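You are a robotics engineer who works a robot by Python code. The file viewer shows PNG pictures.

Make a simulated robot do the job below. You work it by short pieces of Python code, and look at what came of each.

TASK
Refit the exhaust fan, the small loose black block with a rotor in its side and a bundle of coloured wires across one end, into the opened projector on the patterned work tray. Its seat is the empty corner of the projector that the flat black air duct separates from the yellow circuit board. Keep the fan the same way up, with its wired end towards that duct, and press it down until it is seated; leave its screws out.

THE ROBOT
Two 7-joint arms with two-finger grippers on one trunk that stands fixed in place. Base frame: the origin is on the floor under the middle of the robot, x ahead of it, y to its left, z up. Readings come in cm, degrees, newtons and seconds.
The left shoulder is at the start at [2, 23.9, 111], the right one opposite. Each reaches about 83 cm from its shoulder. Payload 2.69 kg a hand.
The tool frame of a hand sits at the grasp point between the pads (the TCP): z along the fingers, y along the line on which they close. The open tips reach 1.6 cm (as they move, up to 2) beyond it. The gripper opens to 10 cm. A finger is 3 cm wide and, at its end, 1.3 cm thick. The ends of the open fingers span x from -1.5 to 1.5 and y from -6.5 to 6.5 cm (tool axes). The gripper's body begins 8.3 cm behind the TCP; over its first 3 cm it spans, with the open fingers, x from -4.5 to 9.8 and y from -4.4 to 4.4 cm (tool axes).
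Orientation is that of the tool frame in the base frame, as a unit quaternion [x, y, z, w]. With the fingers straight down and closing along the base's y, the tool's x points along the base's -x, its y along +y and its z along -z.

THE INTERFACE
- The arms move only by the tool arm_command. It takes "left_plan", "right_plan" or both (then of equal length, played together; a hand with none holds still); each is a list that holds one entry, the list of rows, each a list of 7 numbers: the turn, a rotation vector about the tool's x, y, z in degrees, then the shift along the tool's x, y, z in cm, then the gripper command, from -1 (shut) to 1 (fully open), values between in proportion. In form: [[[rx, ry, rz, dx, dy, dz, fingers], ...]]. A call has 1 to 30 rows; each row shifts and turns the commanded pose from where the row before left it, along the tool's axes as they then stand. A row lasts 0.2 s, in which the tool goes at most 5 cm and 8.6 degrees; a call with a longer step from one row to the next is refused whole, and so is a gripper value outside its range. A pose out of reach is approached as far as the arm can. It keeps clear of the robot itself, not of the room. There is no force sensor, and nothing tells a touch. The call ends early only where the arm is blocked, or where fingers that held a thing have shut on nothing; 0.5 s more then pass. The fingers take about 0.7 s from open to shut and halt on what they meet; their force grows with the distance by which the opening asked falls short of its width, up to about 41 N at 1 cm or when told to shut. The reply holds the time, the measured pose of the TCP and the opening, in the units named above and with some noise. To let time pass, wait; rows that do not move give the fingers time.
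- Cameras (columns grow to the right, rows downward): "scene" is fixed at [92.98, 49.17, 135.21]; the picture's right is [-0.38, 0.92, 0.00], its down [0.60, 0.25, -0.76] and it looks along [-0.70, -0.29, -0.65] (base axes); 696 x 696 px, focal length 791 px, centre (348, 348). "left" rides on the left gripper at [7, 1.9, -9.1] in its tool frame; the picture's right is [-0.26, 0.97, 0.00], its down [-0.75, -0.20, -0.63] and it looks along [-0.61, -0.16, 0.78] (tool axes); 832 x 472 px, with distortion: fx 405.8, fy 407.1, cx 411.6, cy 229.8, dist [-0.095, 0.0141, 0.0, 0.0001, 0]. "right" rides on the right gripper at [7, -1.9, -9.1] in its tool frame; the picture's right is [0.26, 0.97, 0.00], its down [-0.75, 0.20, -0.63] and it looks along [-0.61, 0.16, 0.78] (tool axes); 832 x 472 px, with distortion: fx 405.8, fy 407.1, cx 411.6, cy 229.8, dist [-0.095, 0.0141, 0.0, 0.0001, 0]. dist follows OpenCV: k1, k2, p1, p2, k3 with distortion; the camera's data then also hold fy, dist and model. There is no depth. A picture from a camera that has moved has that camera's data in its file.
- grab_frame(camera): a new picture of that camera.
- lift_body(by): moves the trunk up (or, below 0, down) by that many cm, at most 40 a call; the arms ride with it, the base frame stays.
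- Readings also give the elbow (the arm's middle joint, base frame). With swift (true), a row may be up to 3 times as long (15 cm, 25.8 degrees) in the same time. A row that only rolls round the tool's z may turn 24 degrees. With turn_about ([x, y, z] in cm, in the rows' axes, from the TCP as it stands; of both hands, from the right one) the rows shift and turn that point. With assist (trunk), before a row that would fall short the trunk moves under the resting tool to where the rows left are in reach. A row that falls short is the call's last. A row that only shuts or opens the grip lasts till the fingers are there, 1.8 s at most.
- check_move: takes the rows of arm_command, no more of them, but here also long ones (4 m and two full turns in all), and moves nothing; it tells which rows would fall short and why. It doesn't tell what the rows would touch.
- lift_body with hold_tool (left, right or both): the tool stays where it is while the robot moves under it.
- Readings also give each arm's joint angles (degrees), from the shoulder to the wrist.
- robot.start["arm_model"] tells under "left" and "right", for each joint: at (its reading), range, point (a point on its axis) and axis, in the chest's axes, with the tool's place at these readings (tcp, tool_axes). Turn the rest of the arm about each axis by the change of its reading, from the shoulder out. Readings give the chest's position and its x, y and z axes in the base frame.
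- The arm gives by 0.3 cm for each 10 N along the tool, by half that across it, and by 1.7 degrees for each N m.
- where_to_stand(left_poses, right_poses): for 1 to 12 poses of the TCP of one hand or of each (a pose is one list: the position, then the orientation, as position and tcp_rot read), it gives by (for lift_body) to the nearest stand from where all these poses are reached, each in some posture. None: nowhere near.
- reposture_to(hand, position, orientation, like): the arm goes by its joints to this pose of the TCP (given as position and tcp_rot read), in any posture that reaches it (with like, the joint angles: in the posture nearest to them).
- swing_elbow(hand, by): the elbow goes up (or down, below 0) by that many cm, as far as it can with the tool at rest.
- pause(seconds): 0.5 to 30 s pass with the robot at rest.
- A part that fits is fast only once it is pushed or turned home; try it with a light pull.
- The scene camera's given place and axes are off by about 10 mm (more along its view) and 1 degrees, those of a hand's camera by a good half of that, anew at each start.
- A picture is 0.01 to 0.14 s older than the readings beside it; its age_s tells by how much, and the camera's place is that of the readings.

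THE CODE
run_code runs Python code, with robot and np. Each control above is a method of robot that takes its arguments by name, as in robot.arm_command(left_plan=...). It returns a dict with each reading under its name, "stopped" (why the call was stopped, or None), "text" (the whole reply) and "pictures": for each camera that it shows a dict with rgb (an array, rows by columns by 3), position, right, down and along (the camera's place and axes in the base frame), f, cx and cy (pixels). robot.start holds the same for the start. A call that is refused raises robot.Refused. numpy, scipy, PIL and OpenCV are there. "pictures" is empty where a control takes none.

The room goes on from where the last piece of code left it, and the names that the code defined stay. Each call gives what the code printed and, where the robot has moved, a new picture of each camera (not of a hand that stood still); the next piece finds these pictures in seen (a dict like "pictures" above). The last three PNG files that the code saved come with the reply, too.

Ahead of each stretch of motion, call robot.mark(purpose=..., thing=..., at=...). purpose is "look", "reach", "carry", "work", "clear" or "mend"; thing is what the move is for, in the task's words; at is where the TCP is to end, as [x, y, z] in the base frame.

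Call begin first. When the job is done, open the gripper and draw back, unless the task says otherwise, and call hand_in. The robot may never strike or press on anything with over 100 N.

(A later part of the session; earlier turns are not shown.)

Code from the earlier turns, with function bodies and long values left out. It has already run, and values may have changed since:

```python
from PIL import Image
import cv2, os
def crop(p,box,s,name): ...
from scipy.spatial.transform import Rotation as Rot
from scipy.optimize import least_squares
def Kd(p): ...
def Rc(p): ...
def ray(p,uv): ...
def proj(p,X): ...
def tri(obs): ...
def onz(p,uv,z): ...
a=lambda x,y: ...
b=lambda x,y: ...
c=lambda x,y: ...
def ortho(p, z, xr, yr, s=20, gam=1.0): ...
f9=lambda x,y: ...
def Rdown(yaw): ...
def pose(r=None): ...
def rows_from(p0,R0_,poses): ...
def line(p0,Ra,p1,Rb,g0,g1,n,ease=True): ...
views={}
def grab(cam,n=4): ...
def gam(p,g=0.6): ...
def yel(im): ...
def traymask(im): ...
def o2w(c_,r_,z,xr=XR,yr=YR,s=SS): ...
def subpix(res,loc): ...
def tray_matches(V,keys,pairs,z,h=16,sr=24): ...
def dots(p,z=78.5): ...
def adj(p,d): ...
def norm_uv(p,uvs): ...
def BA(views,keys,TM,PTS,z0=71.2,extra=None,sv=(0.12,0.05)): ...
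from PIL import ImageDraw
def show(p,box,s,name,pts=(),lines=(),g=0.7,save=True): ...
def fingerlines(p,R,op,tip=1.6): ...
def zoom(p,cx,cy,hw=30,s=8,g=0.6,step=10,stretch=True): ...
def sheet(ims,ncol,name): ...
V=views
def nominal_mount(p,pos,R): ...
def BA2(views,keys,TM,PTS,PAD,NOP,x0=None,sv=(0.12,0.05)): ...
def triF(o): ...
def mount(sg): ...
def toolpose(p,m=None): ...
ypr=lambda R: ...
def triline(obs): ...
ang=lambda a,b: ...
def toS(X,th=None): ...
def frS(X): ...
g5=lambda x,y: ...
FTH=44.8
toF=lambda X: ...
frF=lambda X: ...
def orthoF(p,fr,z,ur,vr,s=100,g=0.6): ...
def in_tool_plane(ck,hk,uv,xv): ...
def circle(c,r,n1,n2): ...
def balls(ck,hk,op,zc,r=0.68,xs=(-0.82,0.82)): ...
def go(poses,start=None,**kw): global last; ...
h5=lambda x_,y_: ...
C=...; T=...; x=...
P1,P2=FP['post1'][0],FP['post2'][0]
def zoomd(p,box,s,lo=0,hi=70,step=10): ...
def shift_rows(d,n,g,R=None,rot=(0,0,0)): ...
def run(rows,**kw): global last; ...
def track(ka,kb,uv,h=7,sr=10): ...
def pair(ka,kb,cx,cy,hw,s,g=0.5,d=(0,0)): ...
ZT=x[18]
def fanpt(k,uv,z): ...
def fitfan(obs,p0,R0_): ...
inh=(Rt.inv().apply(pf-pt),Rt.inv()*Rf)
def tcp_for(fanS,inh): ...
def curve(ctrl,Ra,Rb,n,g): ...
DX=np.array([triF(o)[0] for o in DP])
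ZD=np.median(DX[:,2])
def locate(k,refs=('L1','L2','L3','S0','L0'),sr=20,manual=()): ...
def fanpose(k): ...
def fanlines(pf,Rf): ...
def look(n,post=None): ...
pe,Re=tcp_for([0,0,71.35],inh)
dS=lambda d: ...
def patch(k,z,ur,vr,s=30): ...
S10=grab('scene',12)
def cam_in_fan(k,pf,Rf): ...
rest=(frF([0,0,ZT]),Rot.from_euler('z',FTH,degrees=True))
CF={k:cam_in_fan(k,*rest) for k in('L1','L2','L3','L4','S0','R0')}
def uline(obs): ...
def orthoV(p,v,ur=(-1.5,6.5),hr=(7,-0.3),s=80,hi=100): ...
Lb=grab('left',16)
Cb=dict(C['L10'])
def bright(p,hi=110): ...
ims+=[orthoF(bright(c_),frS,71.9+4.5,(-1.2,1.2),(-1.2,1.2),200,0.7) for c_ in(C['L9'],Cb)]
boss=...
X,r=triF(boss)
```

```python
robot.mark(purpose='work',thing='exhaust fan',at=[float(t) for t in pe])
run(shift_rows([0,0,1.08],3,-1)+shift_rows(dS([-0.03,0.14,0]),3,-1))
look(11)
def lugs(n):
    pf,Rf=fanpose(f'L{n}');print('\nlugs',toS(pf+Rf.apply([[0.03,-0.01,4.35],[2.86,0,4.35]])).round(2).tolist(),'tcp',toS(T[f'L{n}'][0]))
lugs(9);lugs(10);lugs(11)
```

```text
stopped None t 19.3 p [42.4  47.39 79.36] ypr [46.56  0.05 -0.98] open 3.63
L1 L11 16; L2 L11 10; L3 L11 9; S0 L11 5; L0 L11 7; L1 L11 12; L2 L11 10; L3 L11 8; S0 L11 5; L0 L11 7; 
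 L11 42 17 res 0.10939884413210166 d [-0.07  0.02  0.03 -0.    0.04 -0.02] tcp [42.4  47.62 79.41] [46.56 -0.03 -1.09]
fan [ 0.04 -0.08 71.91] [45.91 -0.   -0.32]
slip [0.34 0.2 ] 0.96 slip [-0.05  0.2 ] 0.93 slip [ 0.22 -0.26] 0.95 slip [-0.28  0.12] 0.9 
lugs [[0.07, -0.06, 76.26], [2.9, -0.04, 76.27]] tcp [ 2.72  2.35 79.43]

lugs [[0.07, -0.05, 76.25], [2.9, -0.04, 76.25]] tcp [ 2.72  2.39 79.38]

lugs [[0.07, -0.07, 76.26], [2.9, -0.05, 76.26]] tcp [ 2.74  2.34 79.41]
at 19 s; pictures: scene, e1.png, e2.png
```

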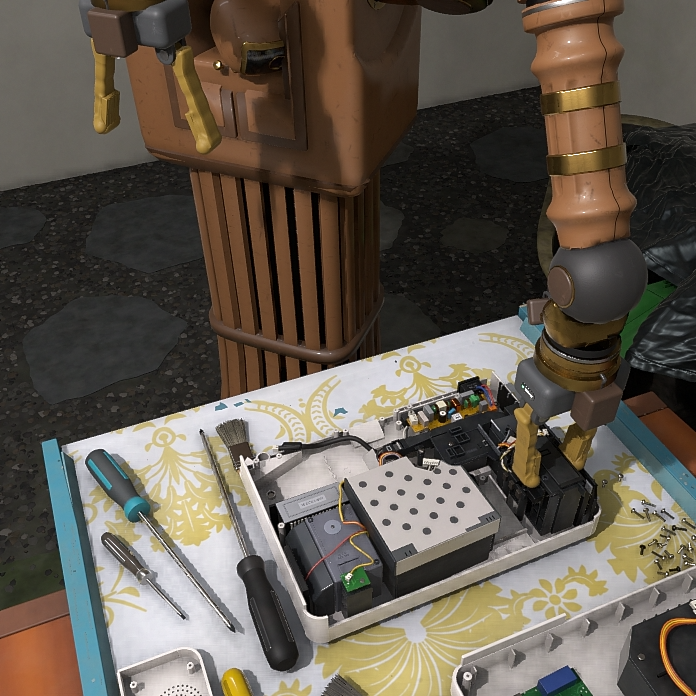

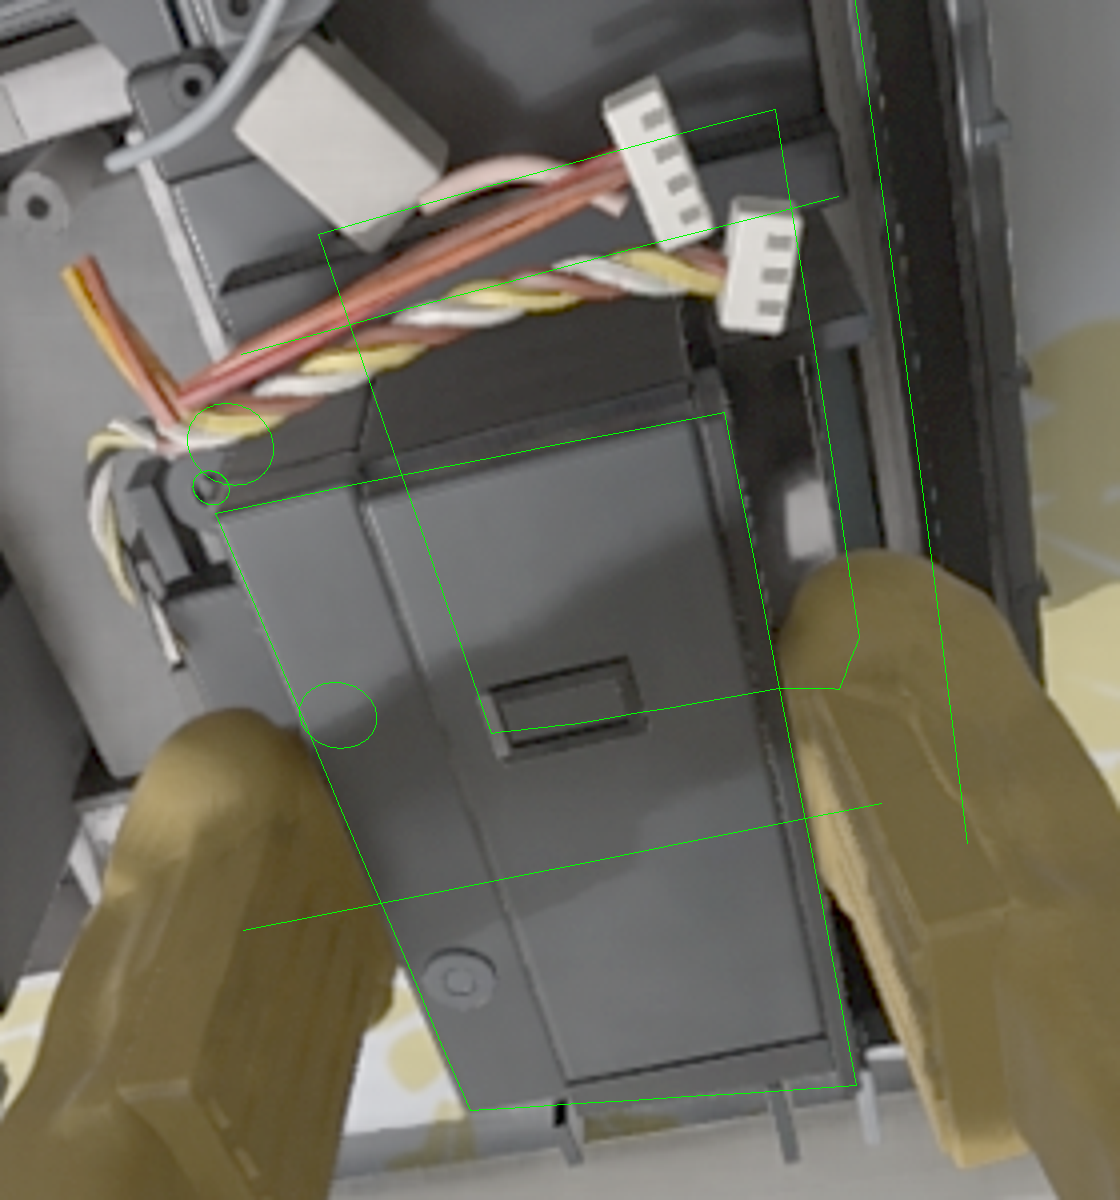

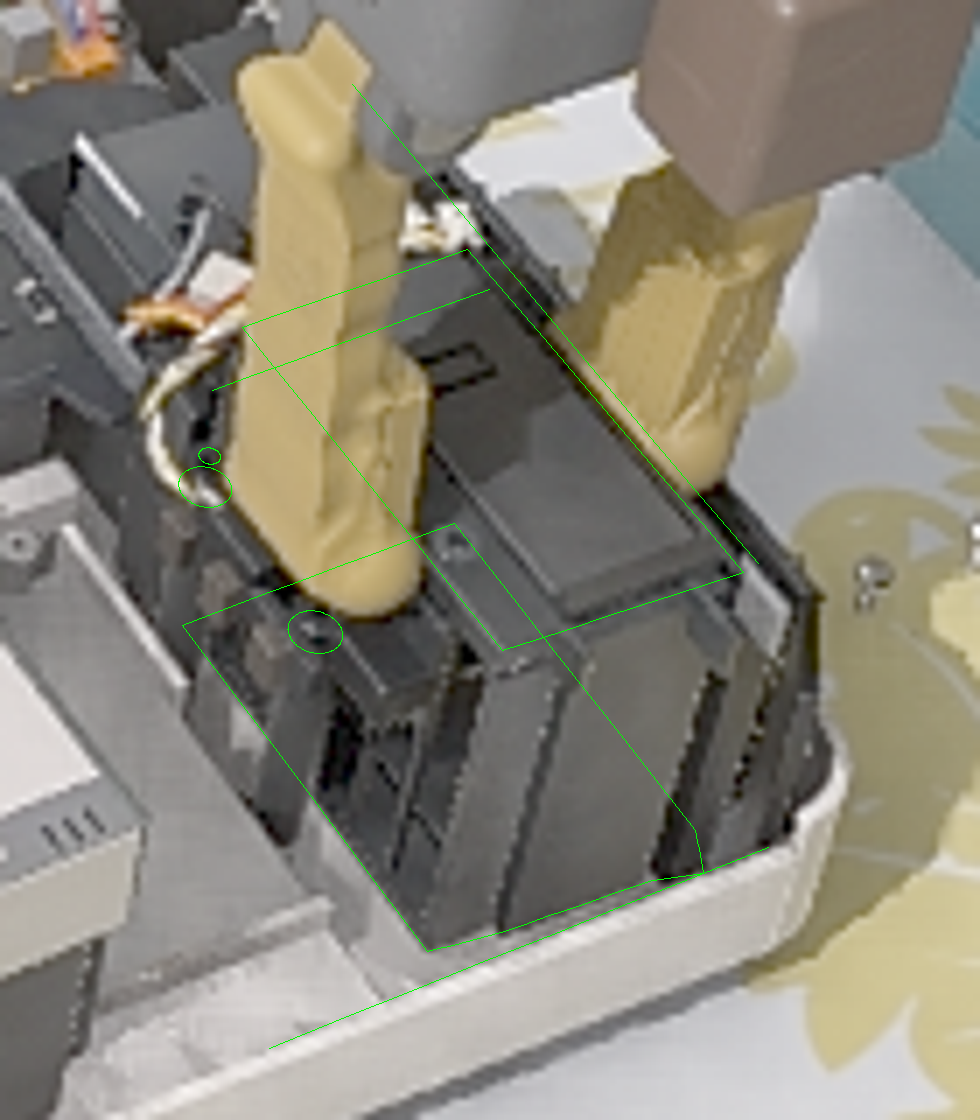

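```python
robot.mark(purpose='work',thing='exhaust fan',at=[float(t) for t in T['L11'][0]+[0,0,0.3]])
run(shift_rows(dS([0,-0.07,0.52]),3,-1))
look(12);lugs(12)
```

```text
stopped None t 20.5 p [42.33 47.56 79.78] ypr [46.41  0.26 -0.89] open 3.63
L1 L12 16; L2 L12 10; L3 L12 10; S0 L12 5; L0 L12 7; L1 L12 16; L2 L12 11; L3 L12 10; S0 L12 5; L0 L12 7; 
 L12 49 17 res 0.1160885610386373 d [ 0.04 -0.07  0.14  0.01  0.06  0.03] tcp [42.3  47.62 79.82] [46.57  0.13 -0.92]
fan [-0.05  0.01 72.32] [45.91  0.16 -0.15]
slip [0.35 0.21] 0.95 slip [0.1  0.16] 0.95 slip [ 0.26 -0.38] 0.92 slip [-0.14 -0.07] 0.91 
lugs [[-0.01, 0.01, 76.67], [2.82, 0.02, 76.66]] tcp [ 2.67  2.41 79.82]
at 20 s; pictures: scene, left, e1.png, e2.png
```

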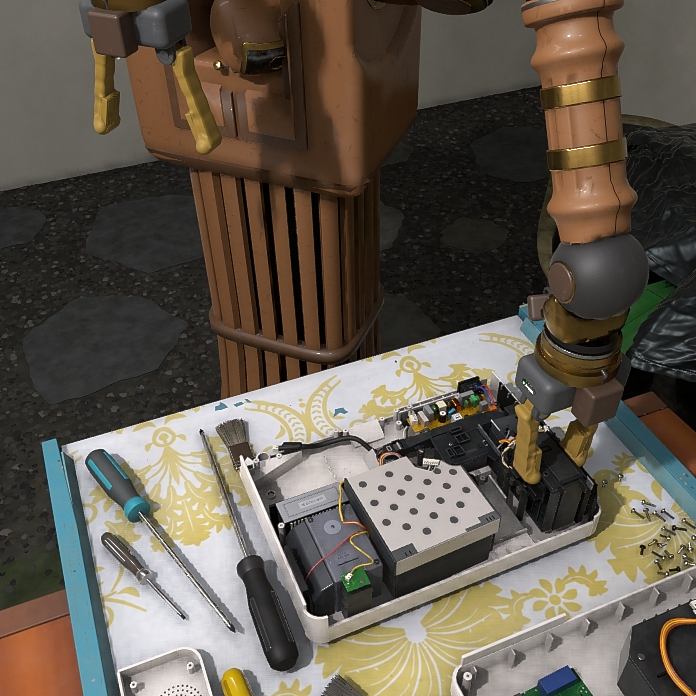

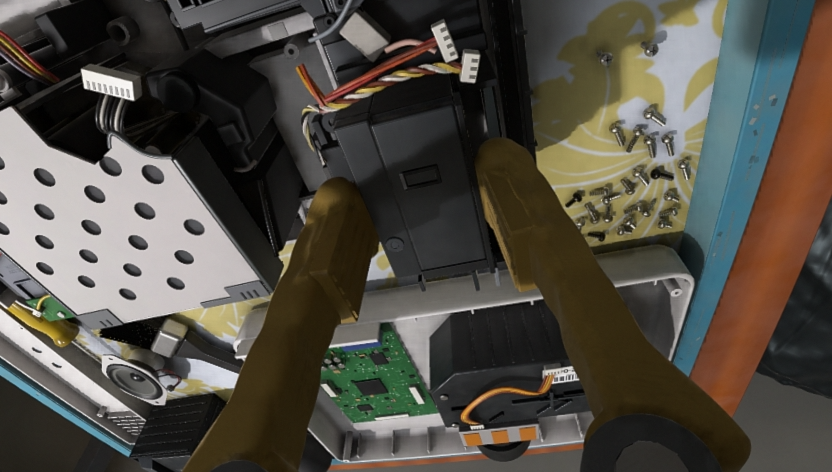

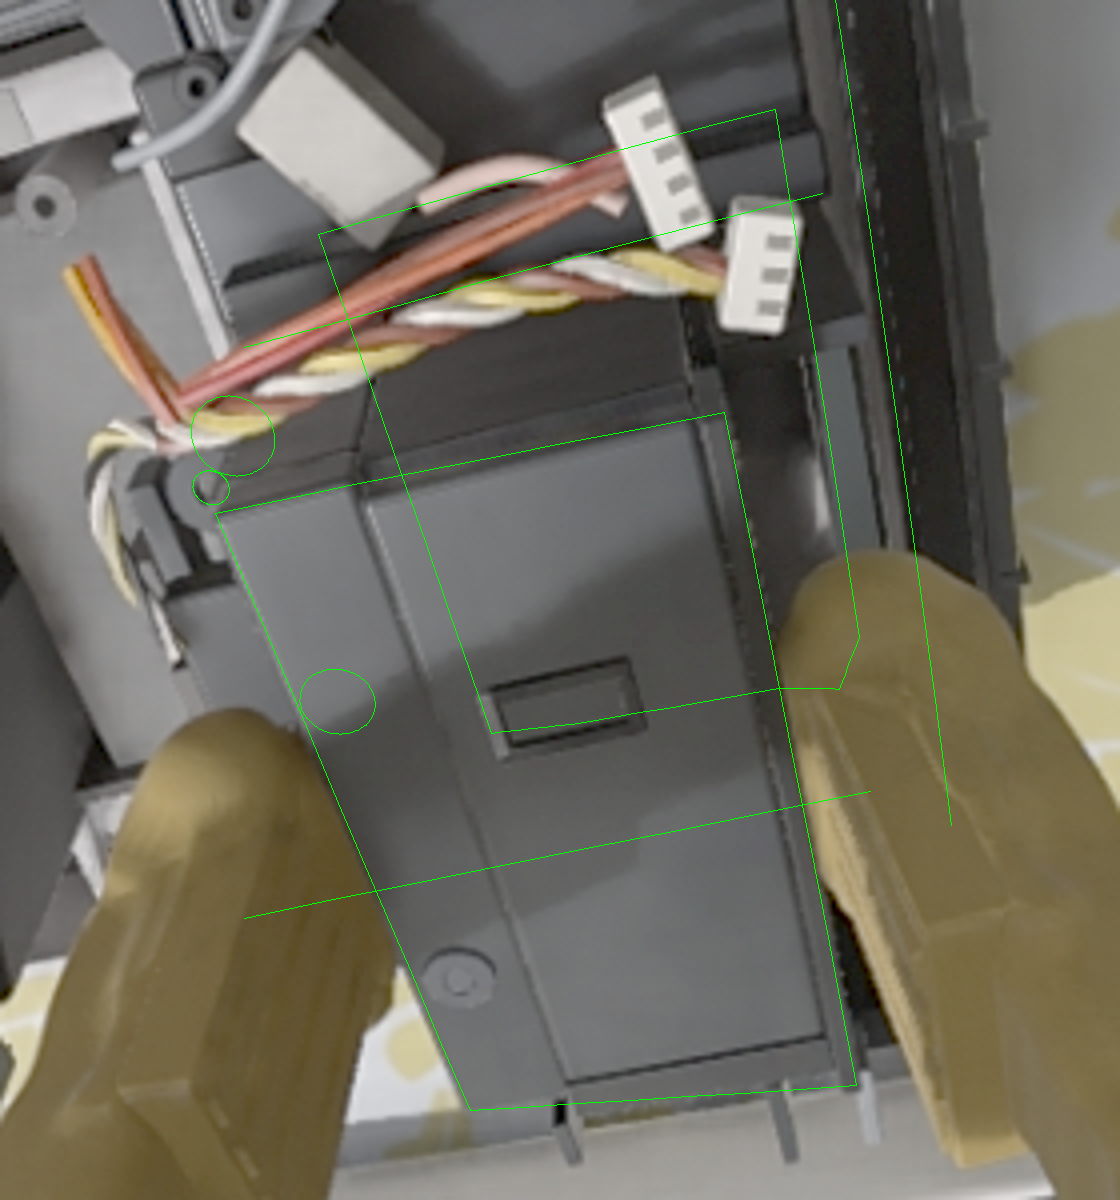

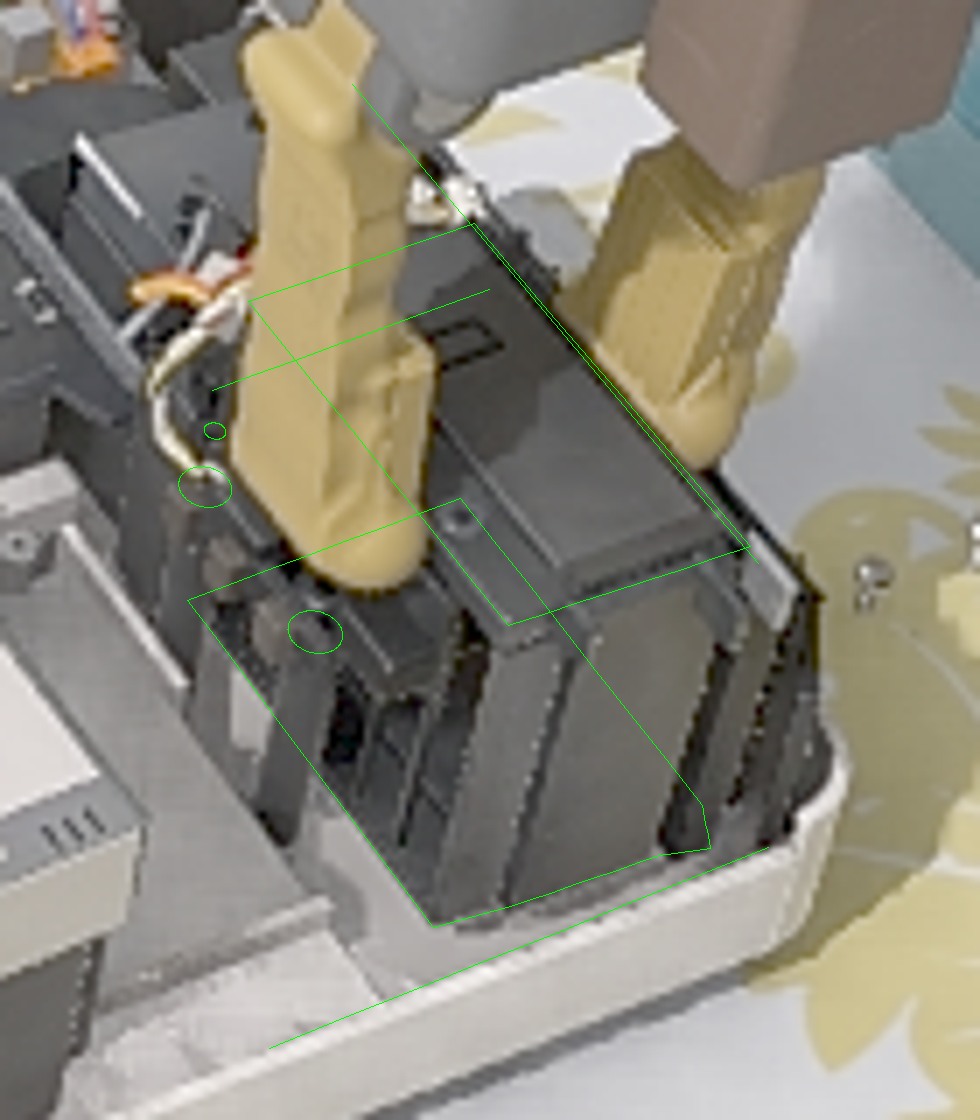

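```python
pe,Re=tcp_for([-0.03,0.01,71.43],inh)
robot.mark(purpose='work',thing='exhaust fan',at=[float(t) for t in pe])
run(shift_rows(dS([0,0.02,-1.15]),6,-1))
look(13);lugs(13)
```

```text
stopped None t 21.9 p [42.43 47.49 79.26] ypr [46.52 -0.19 -1.58] open 3.63
L1 L13 15; L2 L13 9; L3 L13 8; S0 L13 5; L0 L13 7; L1 L13 11; L2 L13 9; L3 L13 8; S0 L13 5; L0 L13 7; 
 L13 40 17 res 0.11192815593655815 d [-0.08 -0.06  0.05  0.08  0.03 -0.03] tcp [42.43 47.65 79.4 ] [46.52 -0.19 -1.56]
fan [ 0.11 -0.15 71.91] [45.87 -0.17 -0.79]
slip [0.32 0.2 ] 0.96 slip [0.09 0.18] 0.95 slip [ 0.28 -0.39] 0.93 slip [-0.11 -0.11] 0.9 
lugs [[0.12, -0.1, 76.26], [2.95, -0.08, 76.27]] tcp [ 2.78  2.34 79.4 ]
at 22 s; pictures: scene, left, e1.png, e2.png
```

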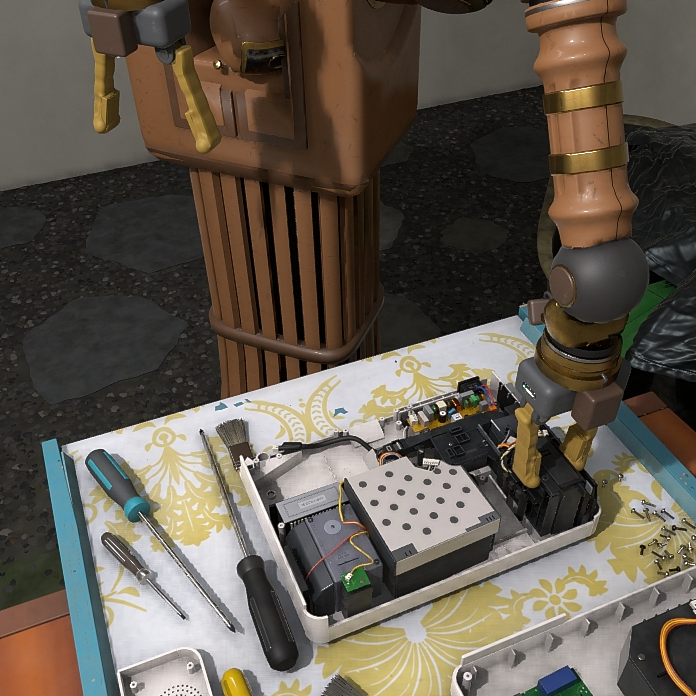

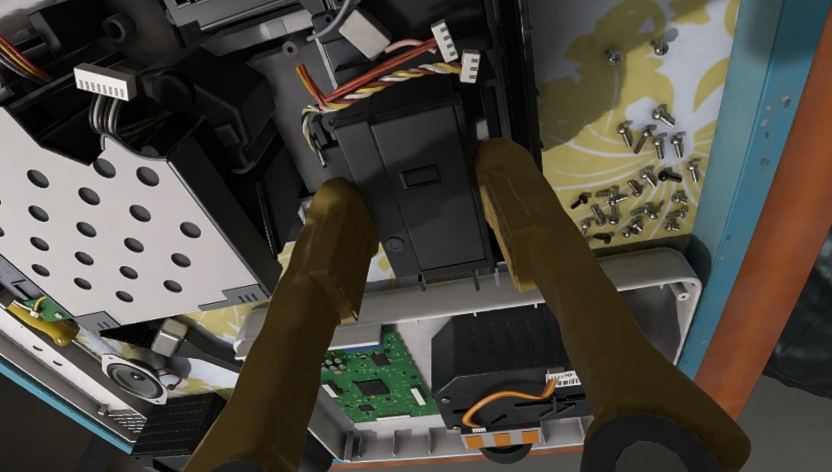

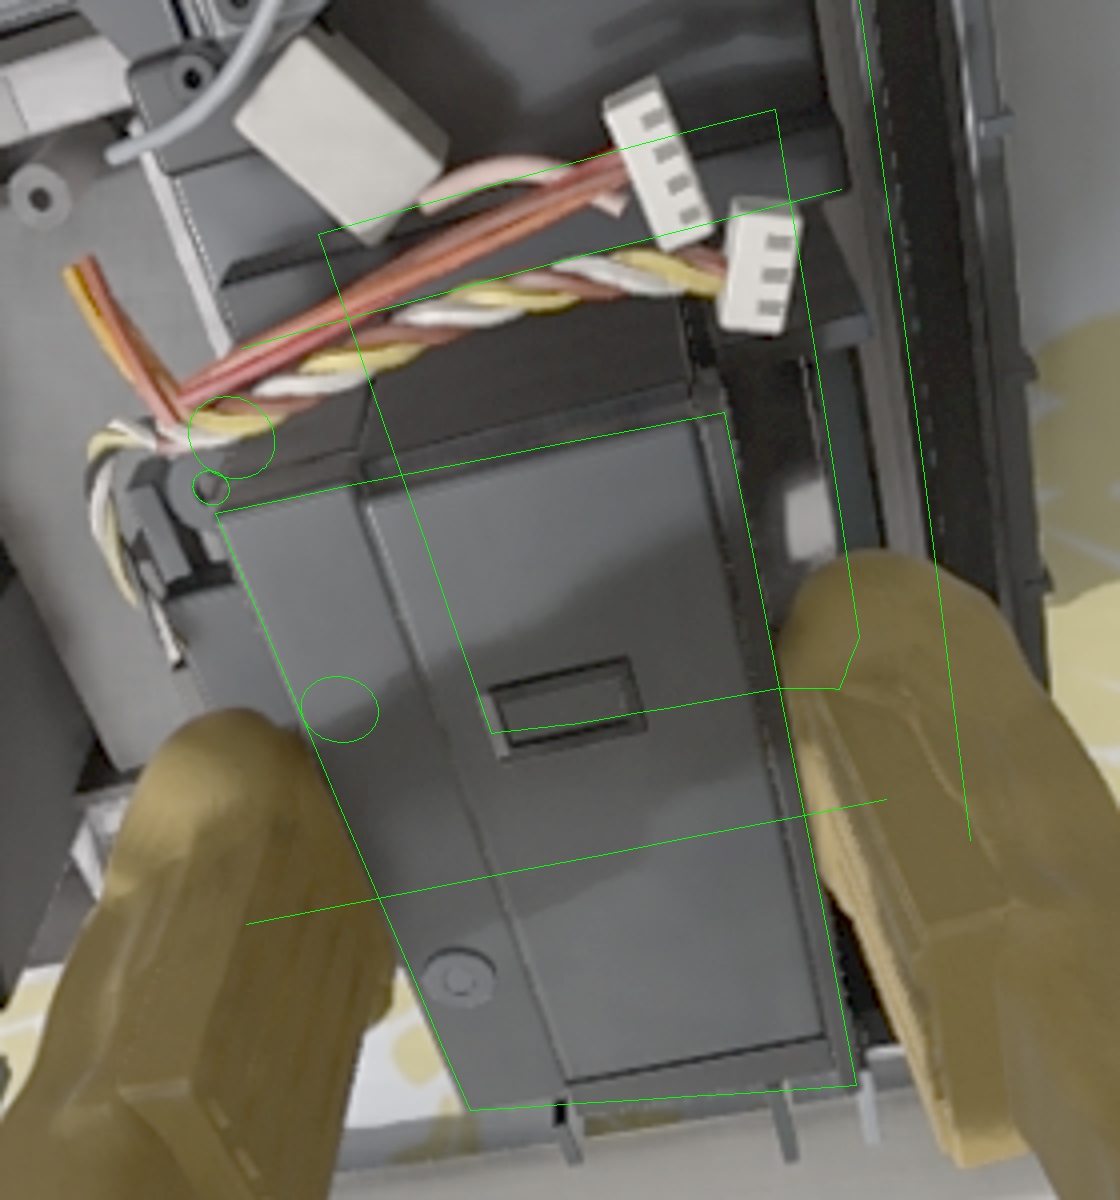

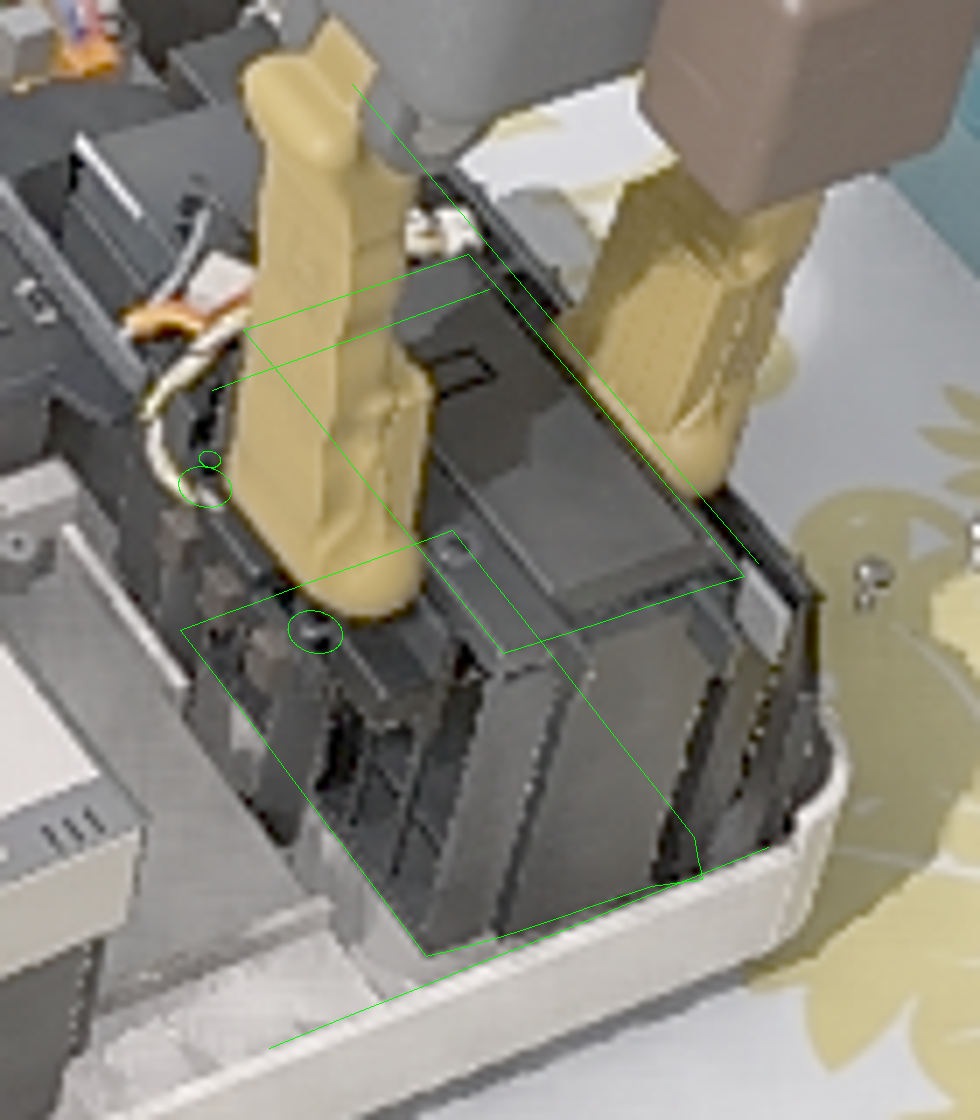

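```python
robot.mark(purpose='work',thing='exhaust fan',at=[float(t) for t in pe])
run(shift_rows(dS([0,0.05,0.52]),2,-1)+shift_rows(dS([-0.08,0.22,0]),4,-1))
look(14);lugs(14)
```

```text
stopped None t 23.3 p [42.14 47.41 79.04] ypr [46.52 -0.07 -1.28] open 3.63
L1 L14 15; L2 L14 11; L3 L14 10; S0 L14 5; L0 L14 7; L1 L14 12; L2 L14 11; L3 L14 10; S0 L14 5; L0 L14 7; 
 L14 45 17 res 0.10840102881037694 d [-0.03  0.02  0.09  0.14  0.04  0.01] tcp [42.21 47.63 79.17] [46.57 -0.18 -1.27]
fan [-0.06  0.03 71.67] [45.91 -0.15 -0.5 ]
slip [0.29 0.23] 0.96 slip [0.07 0.2 ] 0.94 slip [ 0.28 -0.39] 0.92 slip [-0.04  0.05] 0.82 
lugs [[-0.04, 0.06, 76.02], [2.79, 0.07, 76.03]] tcp [ 2.62  2.48 79.17]
at 23 s; pictures: scene, e1.png, e2.png
```

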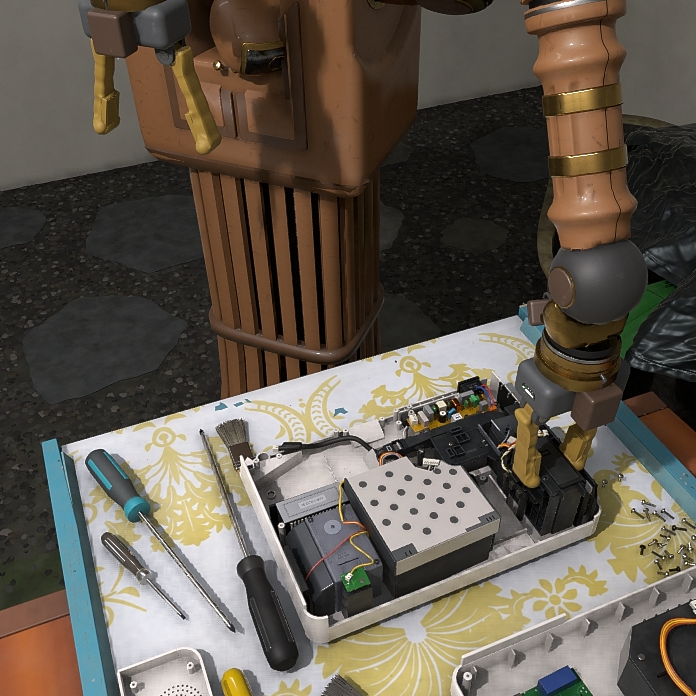

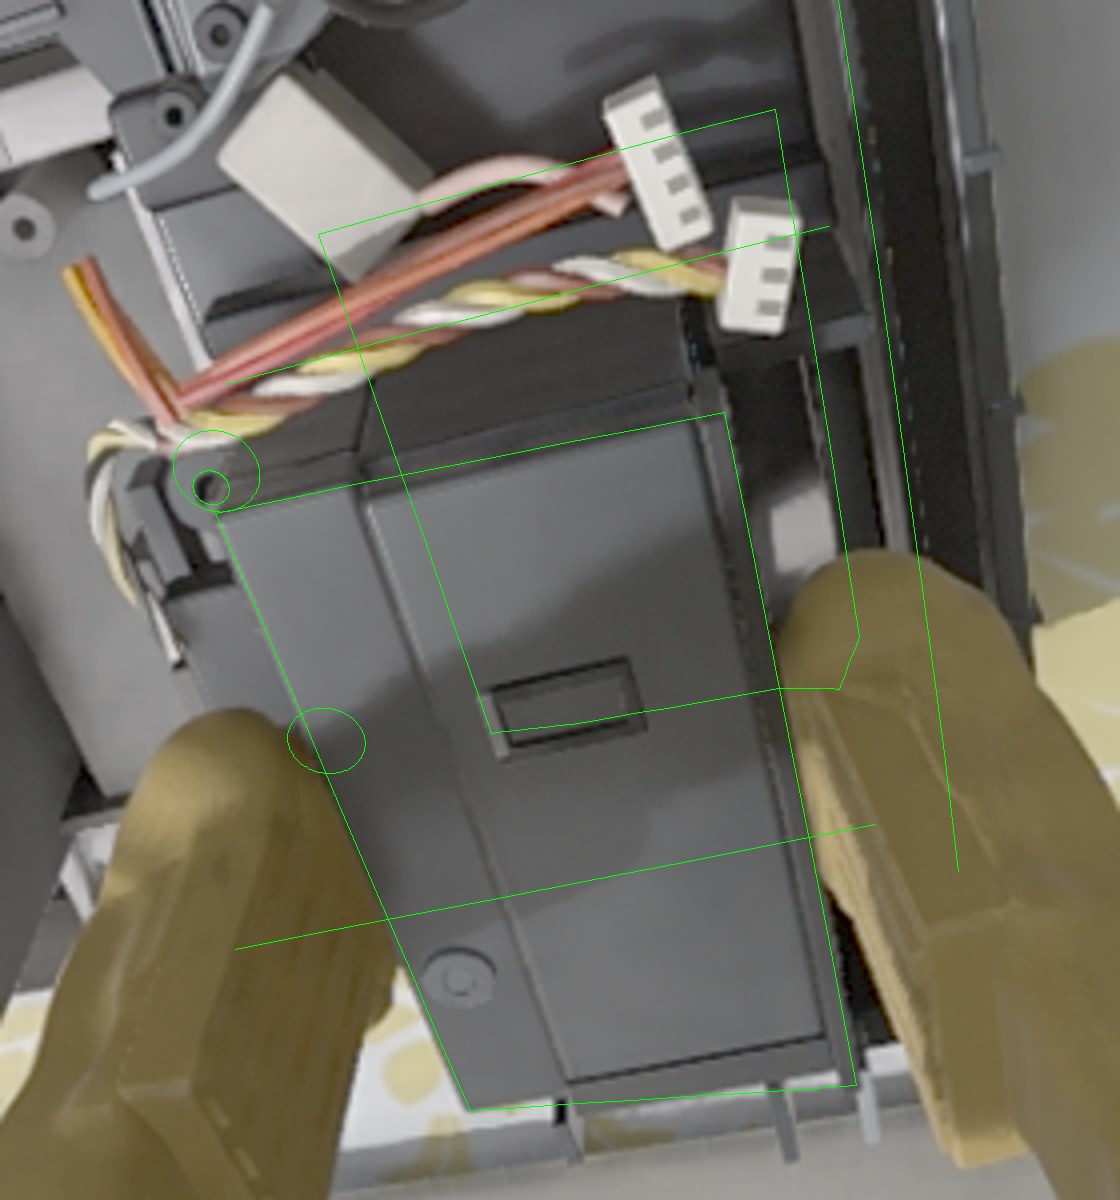

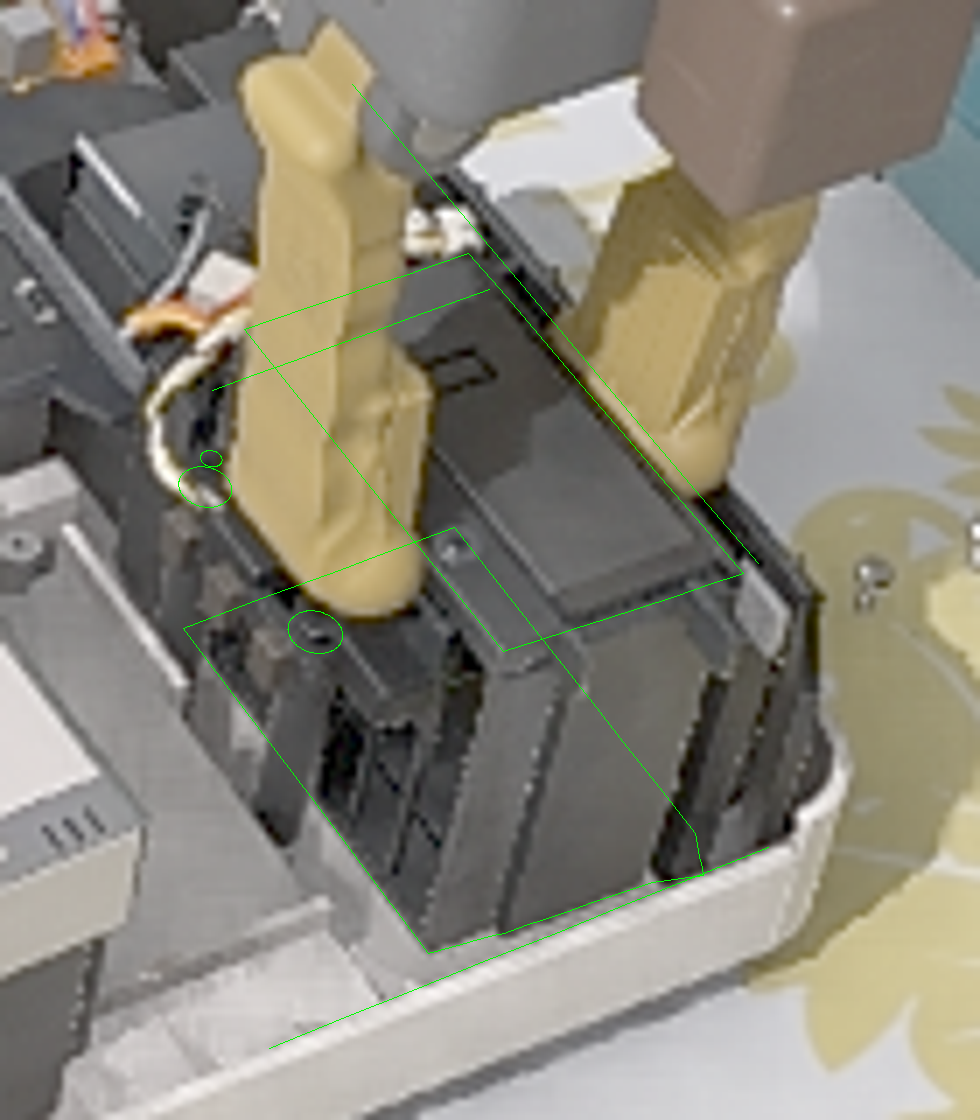

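```python
robot.mark(purpose='work',thing='exhaust fan',at=[float(t) for t in pe])
run(shift_rows(dS([0.02,-0.15,-0.3]),2,-1)+shift_rows([0,0,-0.8],4,-1)+shift_rows([0,0,0],1,-1))
look(15);lugs(15)
```

```text
stopped None t 24.8 p [42.13 47.37 79.09] ypr [46.52 -0.06 -1.02] open 3.63
L1 L15 13; L2 L15 11; L3 L15 10; S0 L15 5; L0 L15 7; L1 L15 11; L2 L15 11; L3 L15 10; S0 L15 5; L0 L15 6; 
 L15 43 17 res 0.1306397750455659 d [-0.06  0.02  0.09 -0.    0.11  0.01] tcp [42.23 47.6  79.1 ] [46.59 -0.15 -1.08]
fan [-0.07  0.02 71.6 ] [45.94 -0.13 -0.31]
slip [0.11 0.06] 0.98 slip [-0.13 -0.13] 0.93 slip [ 0.09 -0.8 ] 0.95 slip [ 0.24 -0.6 ] 0.83 
lugs [[-0.05, 0.03, 75.95], [2.78, 0.05, 75.95]] tcp [ 2.61  2.44 79.1 ]
at 25 s; pictures: scene, e1.png, e2.png
```

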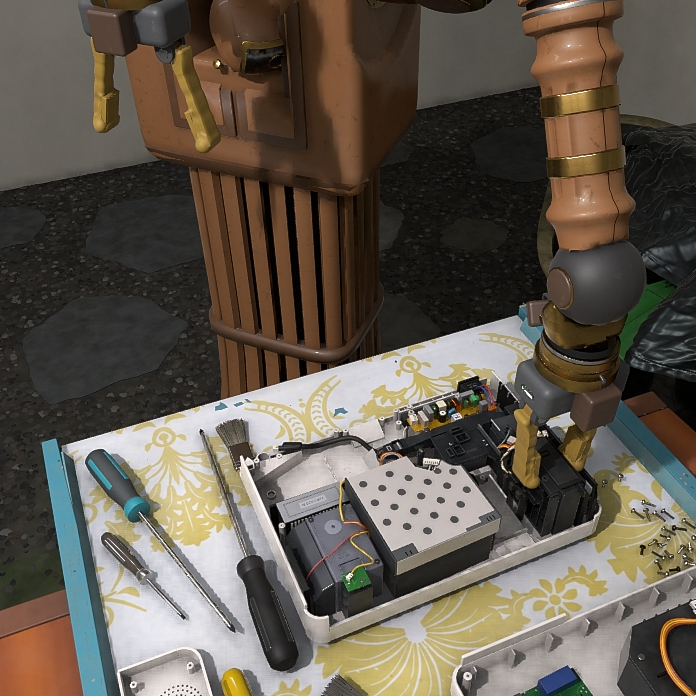

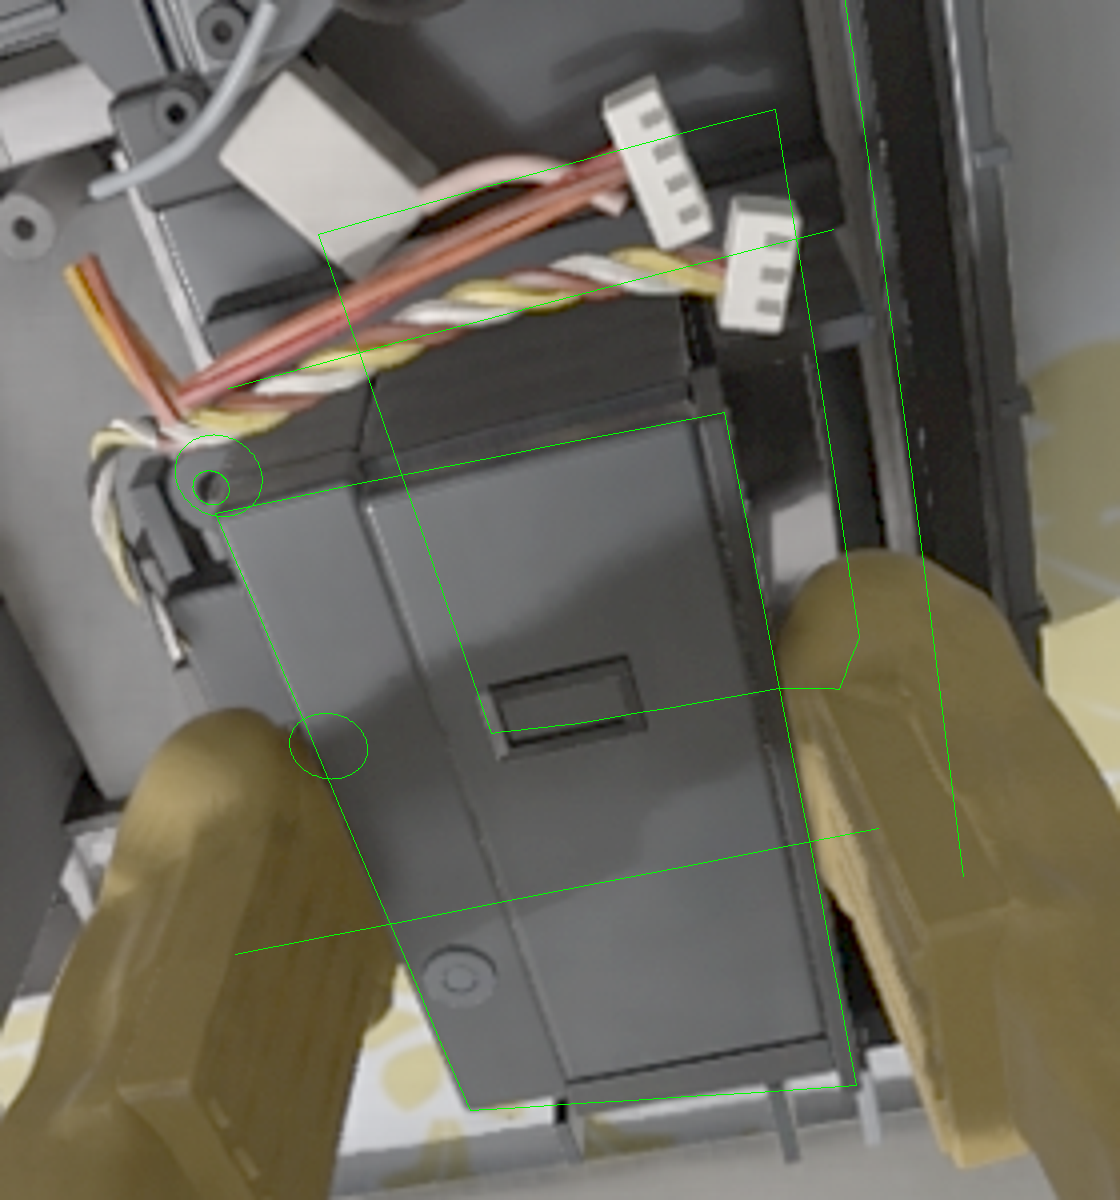

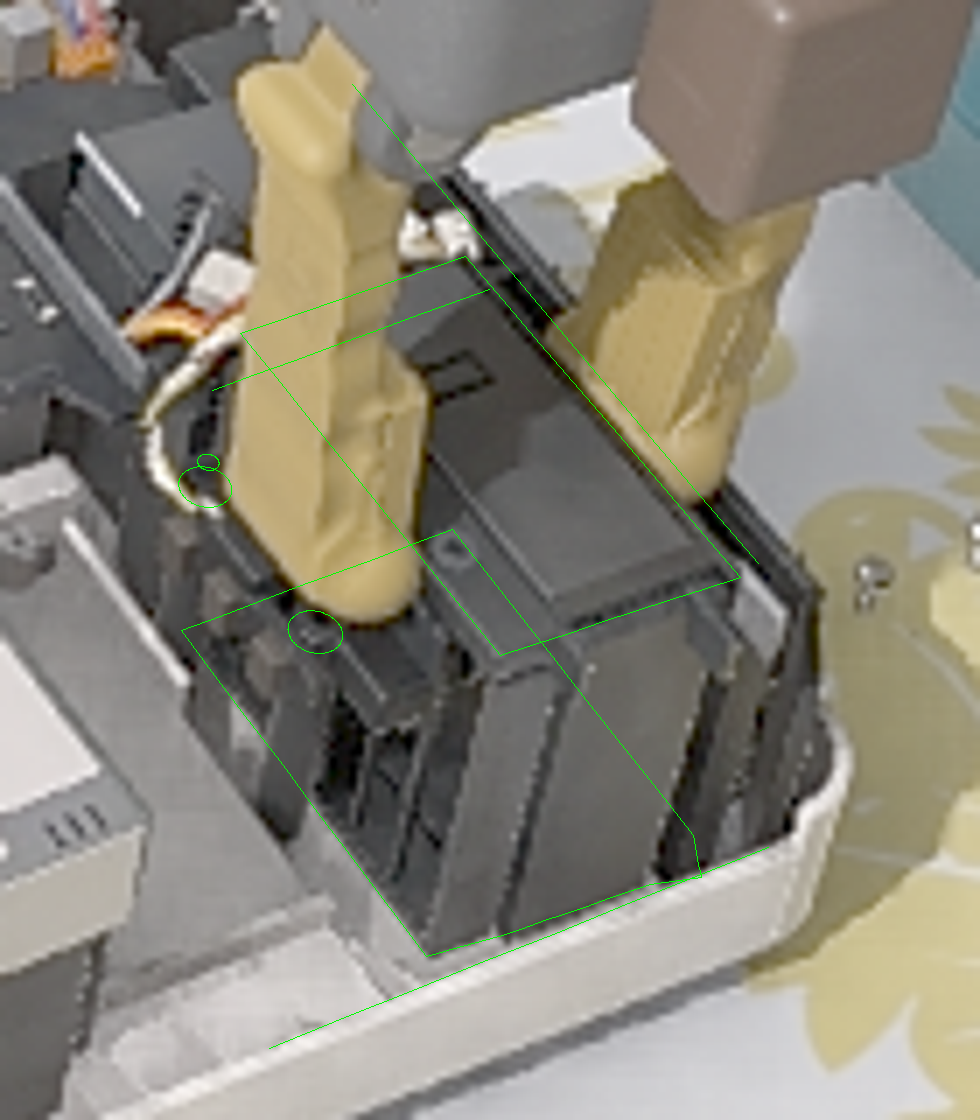

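```python
for uv in[(443,413),(450,444),(514,441),(594,522),(500,520),(400,505),(320,635),(245,463),(281,527),(430,462),(500,378),(604,483),(341,411)]:
    print(uv,[ (track('S0',k,(uv,uv),h=6,sr=3)[0]-uv).round(2).tolist() if track('S0',k,(uv,uv),h=6,sr=3)[0] is not None else None for k in('S7','S9','S10','S13','S14','S15')])
def locate_tray(k,refs=('L7','L8','L9','L1','L2','L0')):
    z=x[18];M=tray_matches(C,list(refs)+[k],[(r_,k) for r_ in refs],z,sr=6)
    X=np.array([onz(C[ka],ua,z) for ka,ua,kb,ub in M]);U=np.array([m[3] for m in M]);return X,U
def pnp(k,X,U,pr=(0.15,0.3)):
    f=lambda d:np.r_[(proj(adj(adj(views[k],d),x[:6]),X)-U).ravel()/0.3,d[:3]/pr[0],d[3:]/pr[1]]
    s=least_squares(f,np.zeros(6),loss='soft_l1',x_scale=0.1);pt,Rt=toolpose(adj(views[k],s.x))
    return toS(pt+Rt.apply(inh[0])),(Rt*inh[1]).as_euler('ZYX',degrees=True),np.median(np.abs(s.fun))*0.3,adj(adj(views[k],s.x),x[:6])
PF={'boss':triF({k:boss[k] for k in('L7','L8','L9','L1','S0')})[0]}
e4=lambda a_,b_:(280+a_/4-.5,b_/4-.5)
PF['connL']=triF({'L8':e4(296,50),'L9':e4(234,132),'L1':(391.3,208.3),'L0':(451.7,101.3)})[0]
PF['hole']=triF({'L8':e4(260,18),'L9':e4(192,88),'L12':e4(197,88),'S0':(506,432.5)})[0]
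print({k:toS(v) for k,v in PF.items()})
def projpts(k):
    X=[];U=[]
    for d_ in dots(C[k],ZD):
        e=np.linalg.norm(DX-d_,axis=1)
        if e.min()<0.5: X.append(DX[e.argmin()]);U.append(proj(C[k],d_)[0])
    for n,P in PF.items():
        v,mx=track('L9',k,(proj(C['L9'],P)[0],proj(C[k],P)[0]),h=6,sr=6)
        if v is not None and mx>0.85: X+=[P]*4;U+=[v]*4
    return np.array(X),np.array(U)
for k in('L10','L13','L14','L15'):
    a1=pnp(k,*locate_tray(k));X,U=projpts(k);a2=pnp(k,X,U);print('\n',k,'tray',a1[:3],'\n   proj',len(X),a2[:3])
```

```text
(443, 413) [[0.0, 0.01], [-0.01, 0.0], [-0.02, 0.02], [-0.01, 0.01], [-0.0, -0.01], [-0.06, -0.24]]
(450, 444) [[0.01, 0.02], [0.01, 0.02], [0.02, 0.02], [0.01, 0.02], [0.02, -0.01], [0.1, -0.32]]
(514, 441) [[-1.0, 0.83], [-0.17, -0.23], None, [-0.15, -0.14], [-0.13, -0.15], [-0.23, -0.59]]
(594, 522) [[0.02, -0.0], [0.01, 0.03], [0.02, 0.05], [0.04, 0.06], [0.01, -0.06], [-0.12, -0.26]]
(500, 520) [[-0.01, 0.02], [-0.0, -0.01], [0.01, 0.02], [0.01, -0.02], [0.0, 0.02], [0.23, -0.03]]
(400, 505) [[-0.06, 0.0], [-0.05, -0.0], [-0.07, 0.0], [-0.07, 0.01], [-0.02, -0.01], [0.28, -0.19]]
(320, 635) [[0.18, -0.26], [0.14, -0.27], [0.17, -0.25], [0.12, -0.28], [0.41, -0.28], [1.48, -0.26]]
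(245, 463) [[-0.01, 0.0], [-0.01, 0.0], [-0.01, 0.0], [-0.01, 0.0], [0.02, -0.01], [0.12, 0.02]]
(281, 527) [[0.02, -0.02], [0.02, -0.02], [0.01, -0.02], [-0.0, -0.02], [0.07, -0.01], [0.51, -0.02]]
(430, 462) [[0.01, -0.02], [0.01, -0.02], [0.01, -0.01], [0.0, -0.01], [0.04, -0.02], [0.15, -0.18]]
(500, 378) [[0.02, -0.0], [0.02, -0.01], [0.03, 0.01], [0.02, 0.01], [0.02, -0.0], [0.02, -0.24]]
(604, 483) [[0.09, -0.05], [0.08, -0.05], [0.07, -0.05], [0.07, -0.05], [0.08, -0.05], [0.08, -0.05]]
(341, 411) [[0.11, -0.01], [0.11, -0.01], [0.11, -0.01], [0.11, -0.01], [0.11, -0.01], [0.11, -0.01]]
{'boss': array([-1.83, -1.66, 73.33]), 'connL': array([-2.58,  1.21, 76.84]), 'hole': array([-3.01,  1.22, 77.56])}
L7 L10 13; L8 L10 15; L9 L10 20; L1 L10 12; L2 L10 10; L0 L10 7; 
 L10 tray (array([ 0.05, -0.09, 71.86]), array([45.85, -0.22, -0.91]), np.float64(0.07879412827143994)) 
   proj 29 (array([ 0.04, -0.1 , 71.9 ]), array([45.89, -0.14, -0.84]), np.float64(0.08297643269841616))
L7 L13 13; L8 L13 14; L9 L13 17; L1 L13 11; L2 L13 10; L0 L13 7; 
 L13 tray (array([ 0.11, -0.14, 71.89]), array([45.85, -0.21, -0.82]), np.float64(0.06516596959404808)) 
   proj 29 (array([ 0.1 , -0.14, 71.92]), array([45.89, -0.18, -0.74]), np.float64(0.06152732245976722))
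L7 L14 13; L8 L14 15; L9 L14 18; L1 L14 12; L2 L14 11; L0 L14 7; 
 L14 tray (array([-0.05,  0.04, 71.66]), array([45.89, -0.13, -0.54]), np.float64(0.07935830977154978)) 
   proj 29 (array([-0.06,  0.03, 71.69]), array([45.9 , -0.07, -0.42]), np.float64(0.12695772941296343))
L7 L15 12; L8 L15 13; L9 L15 16; L1 L15 11; L2 L15 11; L0 L15 6; 
 L15 tray (array([-0.06,  0.03, 71.58]), array([45.92, -0.09, -0.37]), np.float64(0.08785198167127829)) 
   proj 29 (array([-0.03, -0.  , 71.58]), array([45.77, -0.11, -0.25]), np.float64(0.10686536218941002))
at 25 s; pictures: none, as the robot has not moved
```

```python
robot.mark(purpose='work',thing='exhaust fan',at=[float(t) for t in T['L15'][0]+[0,0,0.25]])
run(shift_rows(dS([0,-0.03,0.95]),3,-1)+shift_rows([0,0,0.33],2,-1))
look(16);lugs(16)
for uv in[(443,413),(450,444),(594,522),(500,520),(400,505),(320,635),(245,463),(500,378)]:
    print(uv,[ (track('S0',k,(uv,uv),h=6,sr=4)[0]-uv).round(2).tolist() if track('S0',k,(uv,uv),h=6,sr=4)[0] is not None else None for k in('S15','S16')])
k='L16';a1=pnp(k,*locate_tray(k));X,U=projpts(k);a2=pnp(k,X,U,(0.5,0.3));print('\n',k,'tray',a1[:3],'\n   proj',len(X),a2[:3])
```

```text
stopped None t 25.8 p [42.13 47.37 79.09] ypr [46.52 -0.06 -1.02] open 3.63
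L1 L16 14; L2 L16 11; L3 L16 10; S0 L16 5; L0 L16 7; L1 L16 11; L2 L16 11; L3 L16 10; S0 L16 5; L0 L16 7; 
 L16 44 17 res 0.13621554681759562 d [-0.08  0.02  0.07 -0.    0.11  0.01] tcp [42.23 47.6  79.1 ] [46.59 -0.09 -1.07]
fan [-0.08  0.02 71.6 ] [45.93 -0.06 -0.3 ]
slip [ 0.08 -0.03] 0.98 slip [-0.14 -0.2 ] 0.93 slip [ 0.12 -0.77] 0.94 slip [ 0.26 -0.66] 0.83 
lugs [[-0.05, 0.03, 75.95], [2.78, 0.05, 75.95]] tcp [ 2.61  2.44 79.1 ]
(443, 413) [[-0.06, -0.24], [-0.06, -0.24]]
(450, 444) [[0.1, -0.32], [0.08, -0.34]]
(594, 522) [[-0.12, -0.26], [-0.1, -0.28]]
(500, 520) [[0.23, -0.03], [0.24, -0.04]]
(400, 505) [[0.28, -0.19], [0.29, -0.2]]
(320, 635) [[1.48, -0.26], [1.44, -0.24]]
(245, 463) [[0.12, 0.02], [0.1, 0.03]]
(500, 378) [[0.02, -0.24], [0.0, -0.26]]
L7 L16 12; L8 L16 13; L9 L16 17; L1 L16 11; L2 L16 11; L0 L16 7; 
 L16 tray (array([-0.07,  0.04, 71.58]), array([45.92, -0.04, -0.35]), np.float64(0.08747123172900549)) 
   proj 29 (array([-0.04,  0.  , 71.59]), array([45.76, -0.06, -0.22]), np.float64(0.11368113287090864))
at 26 s; pictures: scene, e1.png, e2.png
```

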